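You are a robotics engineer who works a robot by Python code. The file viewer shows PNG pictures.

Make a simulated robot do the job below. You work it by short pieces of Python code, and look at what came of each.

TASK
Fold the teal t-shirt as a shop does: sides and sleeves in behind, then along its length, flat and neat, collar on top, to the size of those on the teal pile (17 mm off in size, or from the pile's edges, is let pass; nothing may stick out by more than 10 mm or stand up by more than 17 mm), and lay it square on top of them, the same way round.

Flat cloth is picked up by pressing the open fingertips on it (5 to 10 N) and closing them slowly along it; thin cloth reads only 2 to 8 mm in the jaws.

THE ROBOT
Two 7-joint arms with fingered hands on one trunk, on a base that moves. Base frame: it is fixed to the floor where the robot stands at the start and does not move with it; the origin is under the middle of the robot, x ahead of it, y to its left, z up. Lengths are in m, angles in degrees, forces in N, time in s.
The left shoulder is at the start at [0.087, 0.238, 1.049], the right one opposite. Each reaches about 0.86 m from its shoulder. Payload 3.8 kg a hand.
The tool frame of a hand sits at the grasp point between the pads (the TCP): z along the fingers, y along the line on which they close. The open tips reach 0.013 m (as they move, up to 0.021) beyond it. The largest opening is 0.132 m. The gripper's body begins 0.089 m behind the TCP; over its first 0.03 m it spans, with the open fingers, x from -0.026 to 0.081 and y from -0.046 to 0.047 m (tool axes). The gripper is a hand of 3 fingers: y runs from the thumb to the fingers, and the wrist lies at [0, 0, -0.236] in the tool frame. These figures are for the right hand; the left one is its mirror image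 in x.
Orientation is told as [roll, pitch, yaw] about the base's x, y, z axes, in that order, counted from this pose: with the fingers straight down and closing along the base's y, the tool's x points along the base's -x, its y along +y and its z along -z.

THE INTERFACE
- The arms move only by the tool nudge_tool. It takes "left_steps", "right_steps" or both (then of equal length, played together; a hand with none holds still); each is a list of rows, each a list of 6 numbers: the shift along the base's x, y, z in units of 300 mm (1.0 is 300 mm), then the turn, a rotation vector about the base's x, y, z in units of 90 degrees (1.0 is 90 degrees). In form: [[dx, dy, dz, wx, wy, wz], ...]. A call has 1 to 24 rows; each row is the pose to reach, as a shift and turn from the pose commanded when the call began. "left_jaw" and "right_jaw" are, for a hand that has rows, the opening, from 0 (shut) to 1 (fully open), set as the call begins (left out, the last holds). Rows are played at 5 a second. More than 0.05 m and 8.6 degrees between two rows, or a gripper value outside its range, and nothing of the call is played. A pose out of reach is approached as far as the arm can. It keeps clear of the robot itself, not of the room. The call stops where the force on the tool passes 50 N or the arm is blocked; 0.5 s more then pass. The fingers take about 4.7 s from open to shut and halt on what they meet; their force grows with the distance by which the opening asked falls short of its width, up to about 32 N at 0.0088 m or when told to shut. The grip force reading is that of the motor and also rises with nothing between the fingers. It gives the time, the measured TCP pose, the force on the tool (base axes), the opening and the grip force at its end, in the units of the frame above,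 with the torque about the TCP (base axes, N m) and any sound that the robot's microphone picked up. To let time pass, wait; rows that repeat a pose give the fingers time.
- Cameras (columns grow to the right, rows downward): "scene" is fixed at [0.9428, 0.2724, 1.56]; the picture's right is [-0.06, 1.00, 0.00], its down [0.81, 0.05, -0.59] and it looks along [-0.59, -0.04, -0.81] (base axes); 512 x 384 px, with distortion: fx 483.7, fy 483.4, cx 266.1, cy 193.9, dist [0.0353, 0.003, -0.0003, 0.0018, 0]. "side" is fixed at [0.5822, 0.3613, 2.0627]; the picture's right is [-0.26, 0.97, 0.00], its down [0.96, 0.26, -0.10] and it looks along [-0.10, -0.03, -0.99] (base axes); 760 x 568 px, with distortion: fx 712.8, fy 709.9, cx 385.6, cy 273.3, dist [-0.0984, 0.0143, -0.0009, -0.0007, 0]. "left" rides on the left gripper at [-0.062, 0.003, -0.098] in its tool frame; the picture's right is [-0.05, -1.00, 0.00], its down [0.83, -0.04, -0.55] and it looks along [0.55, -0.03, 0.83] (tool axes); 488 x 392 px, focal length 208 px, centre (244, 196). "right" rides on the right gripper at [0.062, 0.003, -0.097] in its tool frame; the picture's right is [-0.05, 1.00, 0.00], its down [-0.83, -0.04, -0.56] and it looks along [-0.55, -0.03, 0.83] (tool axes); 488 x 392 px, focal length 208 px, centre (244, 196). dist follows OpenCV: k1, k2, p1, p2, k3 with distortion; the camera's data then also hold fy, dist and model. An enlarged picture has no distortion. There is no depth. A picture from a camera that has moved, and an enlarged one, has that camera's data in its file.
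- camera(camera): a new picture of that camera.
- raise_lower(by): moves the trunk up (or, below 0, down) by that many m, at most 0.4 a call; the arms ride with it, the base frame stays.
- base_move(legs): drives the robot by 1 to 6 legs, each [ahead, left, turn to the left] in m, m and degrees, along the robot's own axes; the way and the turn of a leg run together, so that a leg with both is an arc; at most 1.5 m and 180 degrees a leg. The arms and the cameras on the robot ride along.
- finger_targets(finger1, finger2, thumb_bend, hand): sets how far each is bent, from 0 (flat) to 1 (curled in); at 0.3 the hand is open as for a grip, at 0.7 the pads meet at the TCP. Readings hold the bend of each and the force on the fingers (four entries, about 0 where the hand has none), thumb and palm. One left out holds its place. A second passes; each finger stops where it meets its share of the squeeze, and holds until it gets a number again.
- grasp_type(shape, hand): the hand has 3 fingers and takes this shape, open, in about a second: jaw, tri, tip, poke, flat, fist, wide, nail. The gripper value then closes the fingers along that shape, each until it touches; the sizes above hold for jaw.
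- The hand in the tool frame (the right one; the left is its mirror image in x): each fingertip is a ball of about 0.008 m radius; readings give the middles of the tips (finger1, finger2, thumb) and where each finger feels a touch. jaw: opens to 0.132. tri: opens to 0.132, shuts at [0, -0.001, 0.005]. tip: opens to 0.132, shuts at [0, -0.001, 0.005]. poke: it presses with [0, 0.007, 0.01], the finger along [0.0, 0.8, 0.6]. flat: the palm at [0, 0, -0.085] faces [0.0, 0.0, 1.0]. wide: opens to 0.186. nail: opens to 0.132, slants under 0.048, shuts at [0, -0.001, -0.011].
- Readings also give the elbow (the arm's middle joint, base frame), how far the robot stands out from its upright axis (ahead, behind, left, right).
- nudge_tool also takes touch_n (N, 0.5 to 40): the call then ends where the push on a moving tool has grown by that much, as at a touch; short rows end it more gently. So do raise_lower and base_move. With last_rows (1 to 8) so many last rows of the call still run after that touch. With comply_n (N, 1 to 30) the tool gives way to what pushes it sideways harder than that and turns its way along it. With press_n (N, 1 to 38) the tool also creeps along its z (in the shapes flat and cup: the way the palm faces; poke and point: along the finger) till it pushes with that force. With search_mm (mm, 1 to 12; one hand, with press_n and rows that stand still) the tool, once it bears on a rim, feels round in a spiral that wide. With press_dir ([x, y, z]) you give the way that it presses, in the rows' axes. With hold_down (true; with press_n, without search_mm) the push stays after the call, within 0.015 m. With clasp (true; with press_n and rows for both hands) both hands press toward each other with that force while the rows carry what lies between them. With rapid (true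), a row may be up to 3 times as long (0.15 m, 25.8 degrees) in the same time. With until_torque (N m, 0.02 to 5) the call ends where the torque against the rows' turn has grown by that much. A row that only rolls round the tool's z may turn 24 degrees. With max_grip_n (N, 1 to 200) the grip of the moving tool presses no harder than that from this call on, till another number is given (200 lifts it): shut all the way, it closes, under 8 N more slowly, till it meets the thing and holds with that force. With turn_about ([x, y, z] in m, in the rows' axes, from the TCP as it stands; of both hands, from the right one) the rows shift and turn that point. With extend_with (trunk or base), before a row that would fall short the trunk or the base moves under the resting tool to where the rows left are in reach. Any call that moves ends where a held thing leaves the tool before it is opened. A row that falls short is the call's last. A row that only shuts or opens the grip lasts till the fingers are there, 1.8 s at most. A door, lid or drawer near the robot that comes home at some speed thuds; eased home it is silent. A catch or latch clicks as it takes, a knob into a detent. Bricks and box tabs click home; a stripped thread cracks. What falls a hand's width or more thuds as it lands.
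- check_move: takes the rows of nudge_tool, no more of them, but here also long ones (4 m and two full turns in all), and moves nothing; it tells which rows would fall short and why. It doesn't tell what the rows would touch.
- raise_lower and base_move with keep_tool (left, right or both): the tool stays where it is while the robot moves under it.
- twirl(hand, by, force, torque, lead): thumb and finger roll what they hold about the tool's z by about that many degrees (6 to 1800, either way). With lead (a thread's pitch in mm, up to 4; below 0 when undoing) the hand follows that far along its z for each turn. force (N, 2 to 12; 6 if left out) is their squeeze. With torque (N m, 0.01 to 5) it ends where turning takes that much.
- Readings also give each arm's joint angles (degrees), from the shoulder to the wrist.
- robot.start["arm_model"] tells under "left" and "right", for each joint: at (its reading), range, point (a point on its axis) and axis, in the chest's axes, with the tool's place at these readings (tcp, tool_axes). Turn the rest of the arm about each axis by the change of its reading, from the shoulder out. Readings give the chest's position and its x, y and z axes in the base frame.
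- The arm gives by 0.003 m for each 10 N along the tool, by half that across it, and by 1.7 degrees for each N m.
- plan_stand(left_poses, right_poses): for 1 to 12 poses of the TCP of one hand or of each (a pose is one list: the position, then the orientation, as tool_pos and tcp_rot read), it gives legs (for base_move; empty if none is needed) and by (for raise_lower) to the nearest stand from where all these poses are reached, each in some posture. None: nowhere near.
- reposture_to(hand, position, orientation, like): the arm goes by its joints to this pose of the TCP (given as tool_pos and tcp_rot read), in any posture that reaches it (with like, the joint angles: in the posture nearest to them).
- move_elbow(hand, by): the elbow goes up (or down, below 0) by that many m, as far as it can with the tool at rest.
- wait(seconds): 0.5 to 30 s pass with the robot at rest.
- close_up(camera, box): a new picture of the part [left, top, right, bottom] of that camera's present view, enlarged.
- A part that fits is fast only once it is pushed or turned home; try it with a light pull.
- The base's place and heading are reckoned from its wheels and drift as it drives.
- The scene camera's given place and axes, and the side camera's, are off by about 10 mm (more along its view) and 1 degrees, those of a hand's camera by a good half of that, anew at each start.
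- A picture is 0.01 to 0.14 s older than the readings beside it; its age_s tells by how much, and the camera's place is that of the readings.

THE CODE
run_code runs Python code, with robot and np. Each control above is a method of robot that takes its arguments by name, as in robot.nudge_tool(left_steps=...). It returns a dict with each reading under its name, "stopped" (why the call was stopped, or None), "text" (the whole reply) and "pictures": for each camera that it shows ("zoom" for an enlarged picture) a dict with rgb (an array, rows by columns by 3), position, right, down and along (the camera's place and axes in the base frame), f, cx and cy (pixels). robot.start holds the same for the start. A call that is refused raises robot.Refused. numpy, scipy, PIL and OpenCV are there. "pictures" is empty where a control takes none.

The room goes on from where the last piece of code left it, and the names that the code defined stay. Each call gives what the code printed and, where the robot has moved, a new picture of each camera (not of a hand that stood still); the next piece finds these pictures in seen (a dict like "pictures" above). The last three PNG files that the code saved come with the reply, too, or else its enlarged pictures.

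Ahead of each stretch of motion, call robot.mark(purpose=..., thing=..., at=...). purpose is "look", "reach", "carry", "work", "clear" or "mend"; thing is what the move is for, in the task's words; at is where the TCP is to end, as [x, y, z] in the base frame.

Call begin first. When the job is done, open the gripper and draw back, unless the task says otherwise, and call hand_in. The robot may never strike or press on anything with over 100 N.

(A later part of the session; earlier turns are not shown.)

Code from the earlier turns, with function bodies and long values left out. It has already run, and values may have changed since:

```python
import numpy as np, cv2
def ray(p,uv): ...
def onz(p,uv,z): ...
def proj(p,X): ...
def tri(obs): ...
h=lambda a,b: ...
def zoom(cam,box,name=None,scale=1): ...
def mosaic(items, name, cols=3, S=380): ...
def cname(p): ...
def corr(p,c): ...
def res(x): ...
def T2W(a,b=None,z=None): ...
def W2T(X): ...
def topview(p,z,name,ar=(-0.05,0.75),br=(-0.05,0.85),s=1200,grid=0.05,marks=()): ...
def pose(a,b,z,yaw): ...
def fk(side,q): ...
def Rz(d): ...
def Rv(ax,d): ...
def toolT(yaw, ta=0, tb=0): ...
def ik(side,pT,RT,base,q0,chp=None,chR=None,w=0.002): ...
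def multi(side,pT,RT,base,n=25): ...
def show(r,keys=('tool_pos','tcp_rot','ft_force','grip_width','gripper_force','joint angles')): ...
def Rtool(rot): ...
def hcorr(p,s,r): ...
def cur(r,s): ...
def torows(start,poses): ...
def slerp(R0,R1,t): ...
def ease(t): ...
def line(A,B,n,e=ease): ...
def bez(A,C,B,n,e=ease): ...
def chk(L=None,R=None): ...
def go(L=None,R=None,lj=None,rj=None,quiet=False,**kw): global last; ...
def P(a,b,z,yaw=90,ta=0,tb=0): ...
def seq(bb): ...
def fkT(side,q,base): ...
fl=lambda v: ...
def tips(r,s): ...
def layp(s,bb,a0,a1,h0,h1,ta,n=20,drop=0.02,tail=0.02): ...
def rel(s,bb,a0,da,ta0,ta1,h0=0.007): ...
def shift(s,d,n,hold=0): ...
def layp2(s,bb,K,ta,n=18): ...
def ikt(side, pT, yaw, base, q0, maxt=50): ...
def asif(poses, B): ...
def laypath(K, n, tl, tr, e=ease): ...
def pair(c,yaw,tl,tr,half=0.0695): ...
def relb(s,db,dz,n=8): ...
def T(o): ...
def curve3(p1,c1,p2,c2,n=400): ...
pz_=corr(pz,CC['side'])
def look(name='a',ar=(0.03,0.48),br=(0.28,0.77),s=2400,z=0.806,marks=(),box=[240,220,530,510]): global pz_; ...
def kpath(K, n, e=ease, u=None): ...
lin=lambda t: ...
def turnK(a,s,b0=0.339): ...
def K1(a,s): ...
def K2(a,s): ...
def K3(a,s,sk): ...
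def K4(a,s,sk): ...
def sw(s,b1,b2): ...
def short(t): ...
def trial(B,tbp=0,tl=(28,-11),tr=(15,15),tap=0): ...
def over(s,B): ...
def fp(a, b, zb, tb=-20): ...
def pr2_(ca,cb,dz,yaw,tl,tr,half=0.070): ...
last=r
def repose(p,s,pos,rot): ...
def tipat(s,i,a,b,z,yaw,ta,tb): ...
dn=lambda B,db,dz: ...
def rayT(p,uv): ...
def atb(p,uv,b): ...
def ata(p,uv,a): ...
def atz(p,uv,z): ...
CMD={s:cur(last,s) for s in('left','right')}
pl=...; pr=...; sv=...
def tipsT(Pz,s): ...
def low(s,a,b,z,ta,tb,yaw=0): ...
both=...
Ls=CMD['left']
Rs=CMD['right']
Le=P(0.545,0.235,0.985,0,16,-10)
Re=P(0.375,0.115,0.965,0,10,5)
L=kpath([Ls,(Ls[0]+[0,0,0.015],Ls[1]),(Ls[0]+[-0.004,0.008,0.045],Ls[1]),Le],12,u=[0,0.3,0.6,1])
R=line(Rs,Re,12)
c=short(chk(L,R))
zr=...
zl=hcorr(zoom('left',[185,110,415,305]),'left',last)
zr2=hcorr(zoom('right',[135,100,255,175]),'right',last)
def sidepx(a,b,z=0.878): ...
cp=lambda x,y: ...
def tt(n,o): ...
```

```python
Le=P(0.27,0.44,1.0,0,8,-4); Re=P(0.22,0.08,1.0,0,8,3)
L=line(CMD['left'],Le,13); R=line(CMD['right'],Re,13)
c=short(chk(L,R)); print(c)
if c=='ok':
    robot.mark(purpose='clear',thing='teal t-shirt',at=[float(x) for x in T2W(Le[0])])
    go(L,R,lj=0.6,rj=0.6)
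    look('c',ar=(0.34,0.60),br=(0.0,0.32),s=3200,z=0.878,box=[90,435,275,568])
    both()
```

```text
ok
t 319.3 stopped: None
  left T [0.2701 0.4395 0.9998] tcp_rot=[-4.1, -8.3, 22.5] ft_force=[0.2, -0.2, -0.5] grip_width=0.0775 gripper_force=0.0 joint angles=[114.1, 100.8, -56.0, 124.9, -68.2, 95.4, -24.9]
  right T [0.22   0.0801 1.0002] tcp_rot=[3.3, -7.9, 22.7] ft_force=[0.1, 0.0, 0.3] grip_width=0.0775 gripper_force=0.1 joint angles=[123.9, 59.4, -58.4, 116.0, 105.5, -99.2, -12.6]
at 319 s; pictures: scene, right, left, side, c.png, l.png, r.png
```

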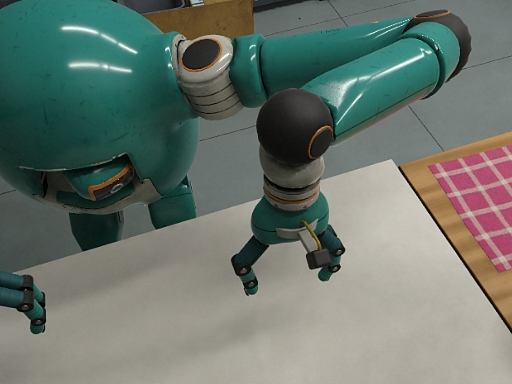

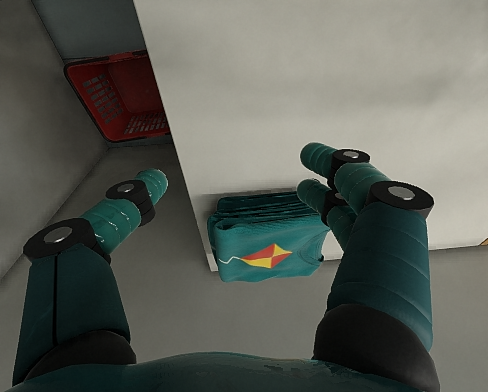

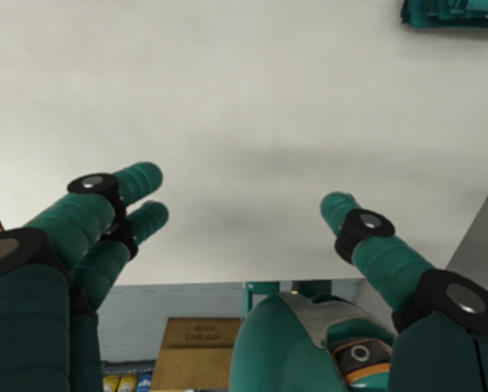

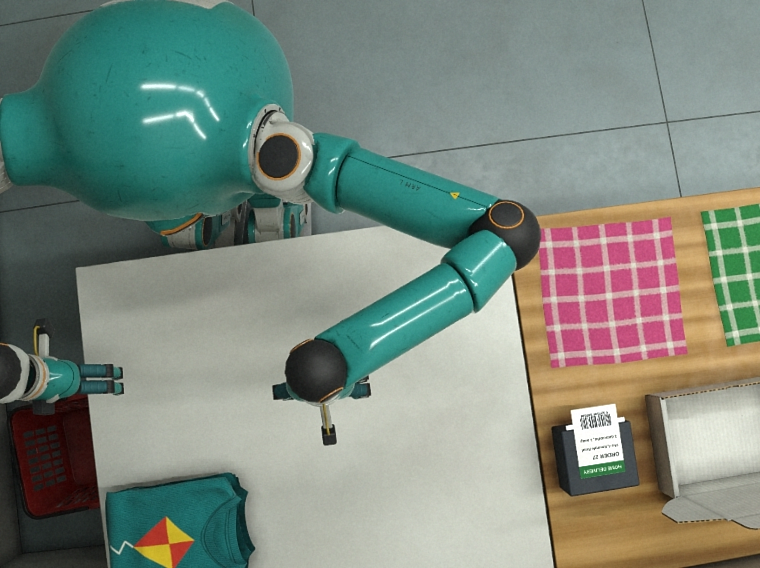

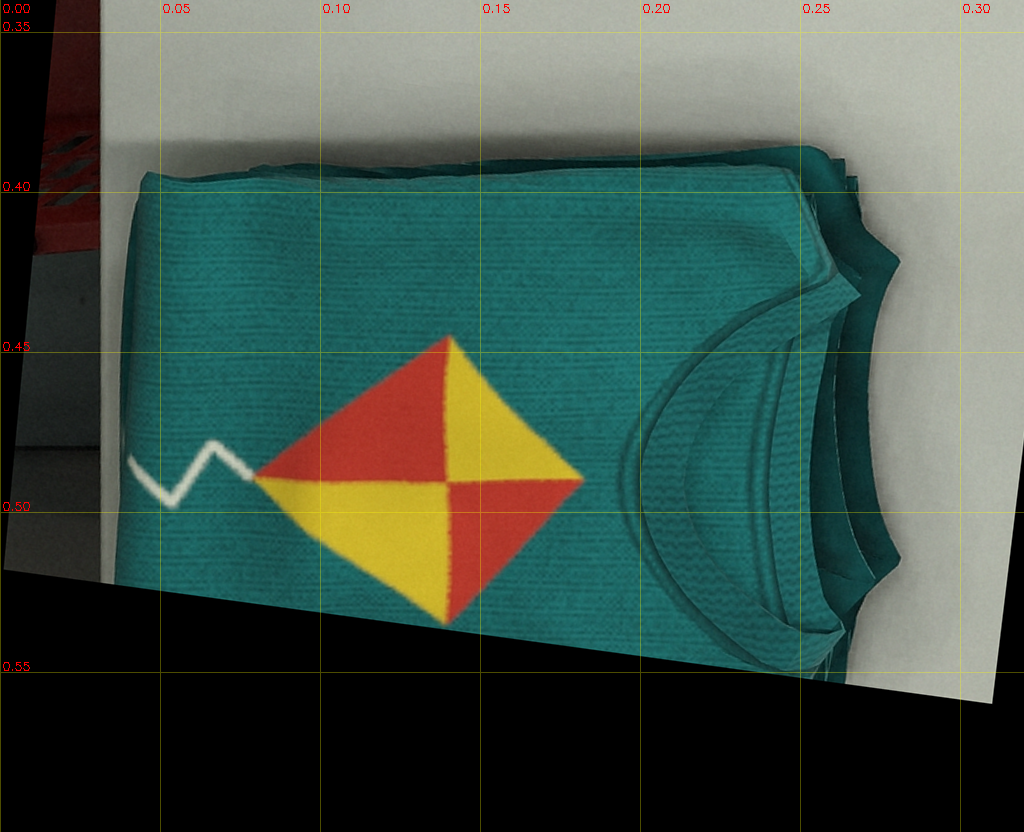

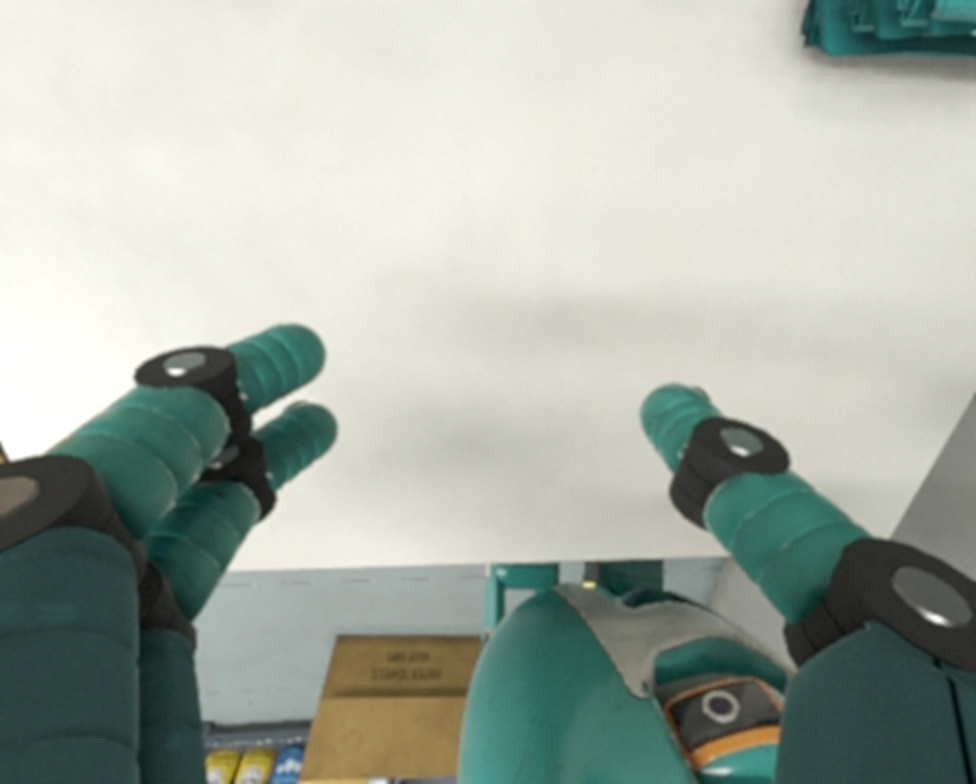

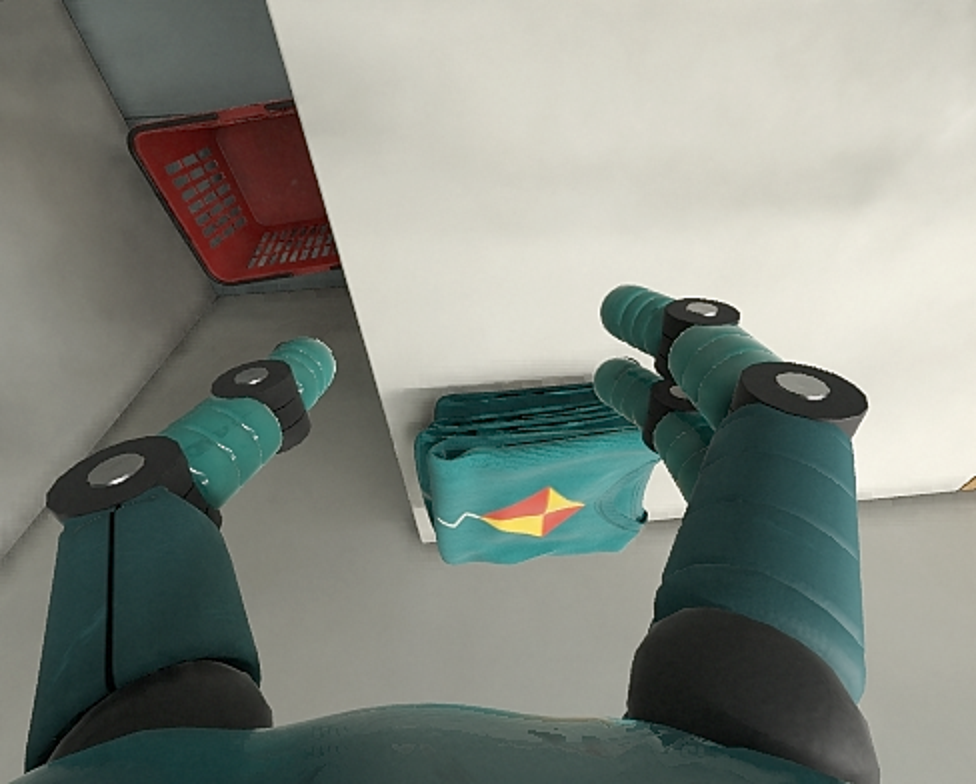

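```python
zr=hcorr(zoom('right',[195,180,345,295]),'right',last); sv(zr,'zr')
zl=hcorr(zoom('left',[395,0,488,60]),'left',last); sv(zl,'zl')
print(W2T(zr['position']))
```

```text
[0.1429 0.0821 1.1007]
at 319 s; pictures: zr.png, zl.png
```

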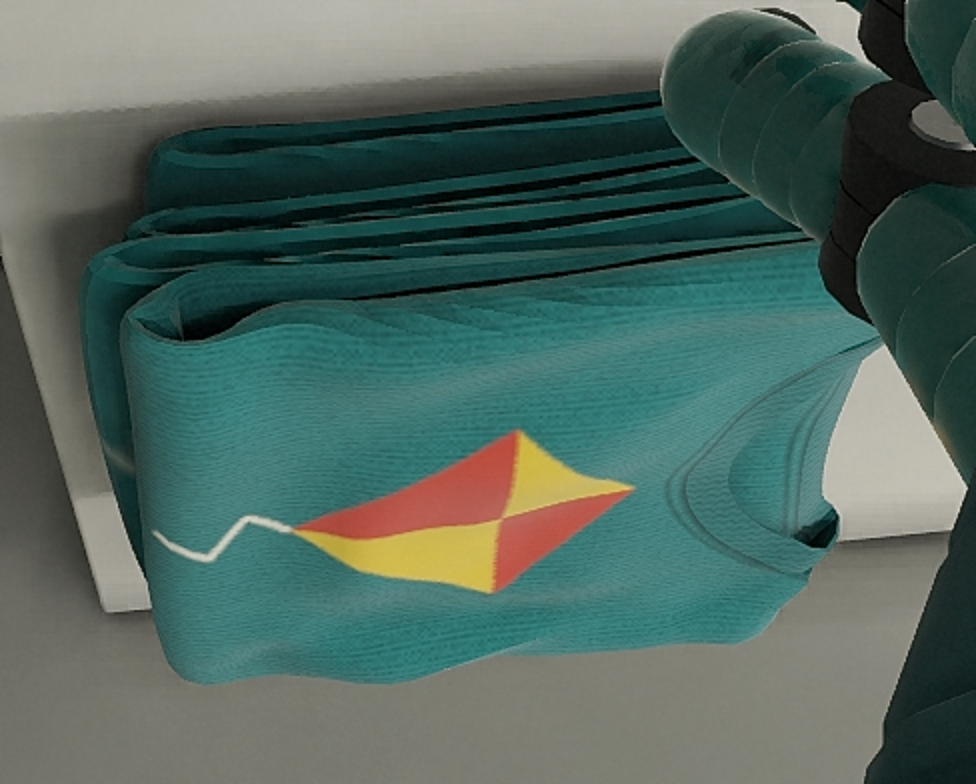

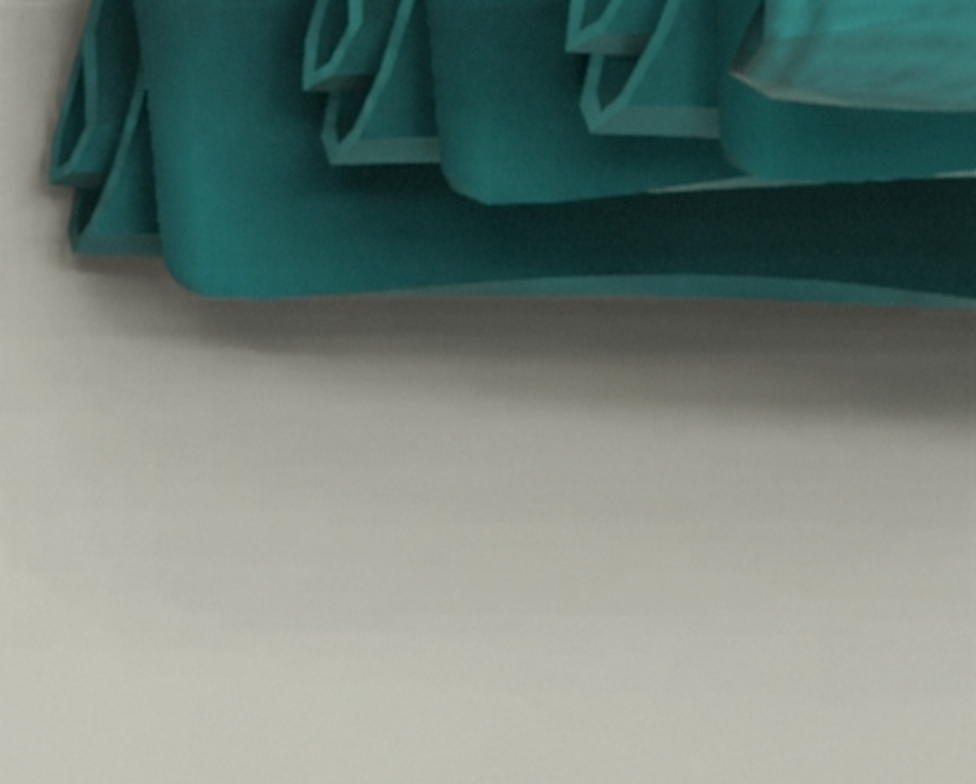

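```python
tt('far collar tip',[(zr,h(838,535)),(pz_,cp(844,630))])
tt('far collar seam',[(zr,h(808,572)),(pz_,cp(800,672))])
tt('front rib',[(zr,h(682,488)),(pz_,cp(642,480))])
tt('near collar seam',[(zr,h(872,345)),(pz_,cp(832,278))])
for uv in[(205,685),(300,677),(385,683),(500,655),(735,643)]: print(uv,[ata(zr,h(*uv),a).round(3) for a in(0.565,0.575,0.585)])
print([ata(zr,h(185,342),a).round(3) for a in(0.393,0.398)])
```

```text
far collar tip [0.5425 0.2572 0.8692] [0.0052, 0.0052]
far collar seam [0.553  0.2459 0.876 ] [0.004, 0.004]
front rib [0.4927 0.1961 0.8777] [0.0048, 0.0048]
near collar seam [0.4359 0.2488 0.8701] [0.0115, 0.0115]
(205, 685) [array([0.565, 0.043, 0.89 ]), array([0.575, 0.042, 0.885]), array([0.585, 0.041, 0.88 ])]
(300, 677) [array([0.565, 0.073, 0.89 ]), array([0.575, 0.073, 0.885]), array([0.585, 0.073, 0.88 ])]
(385, 683) [array([0.565, 0.1  , 0.895]), array([0.575, 0.101, 0.89 ]), array([0.585, 0.101, 0.886])]
(500, 655) [array([0.565, 0.139, 0.89 ]), array([0.575, 0.14 , 0.885]), array([0.585, 0.141, 0.88 ])]
(735, 643) [array([0.565, 0.215, 0.894]), array([0.575, 0.218, 0.889]), array([0.585, 0.221, 0.884])]
[array([0.393, 0.056, 0.891]), array([0.398, 0.055, 0.887])]
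at 319 s; pictures: none, as the robot has not moved
```

Request:
hand_in()

```text
Handed in.
```

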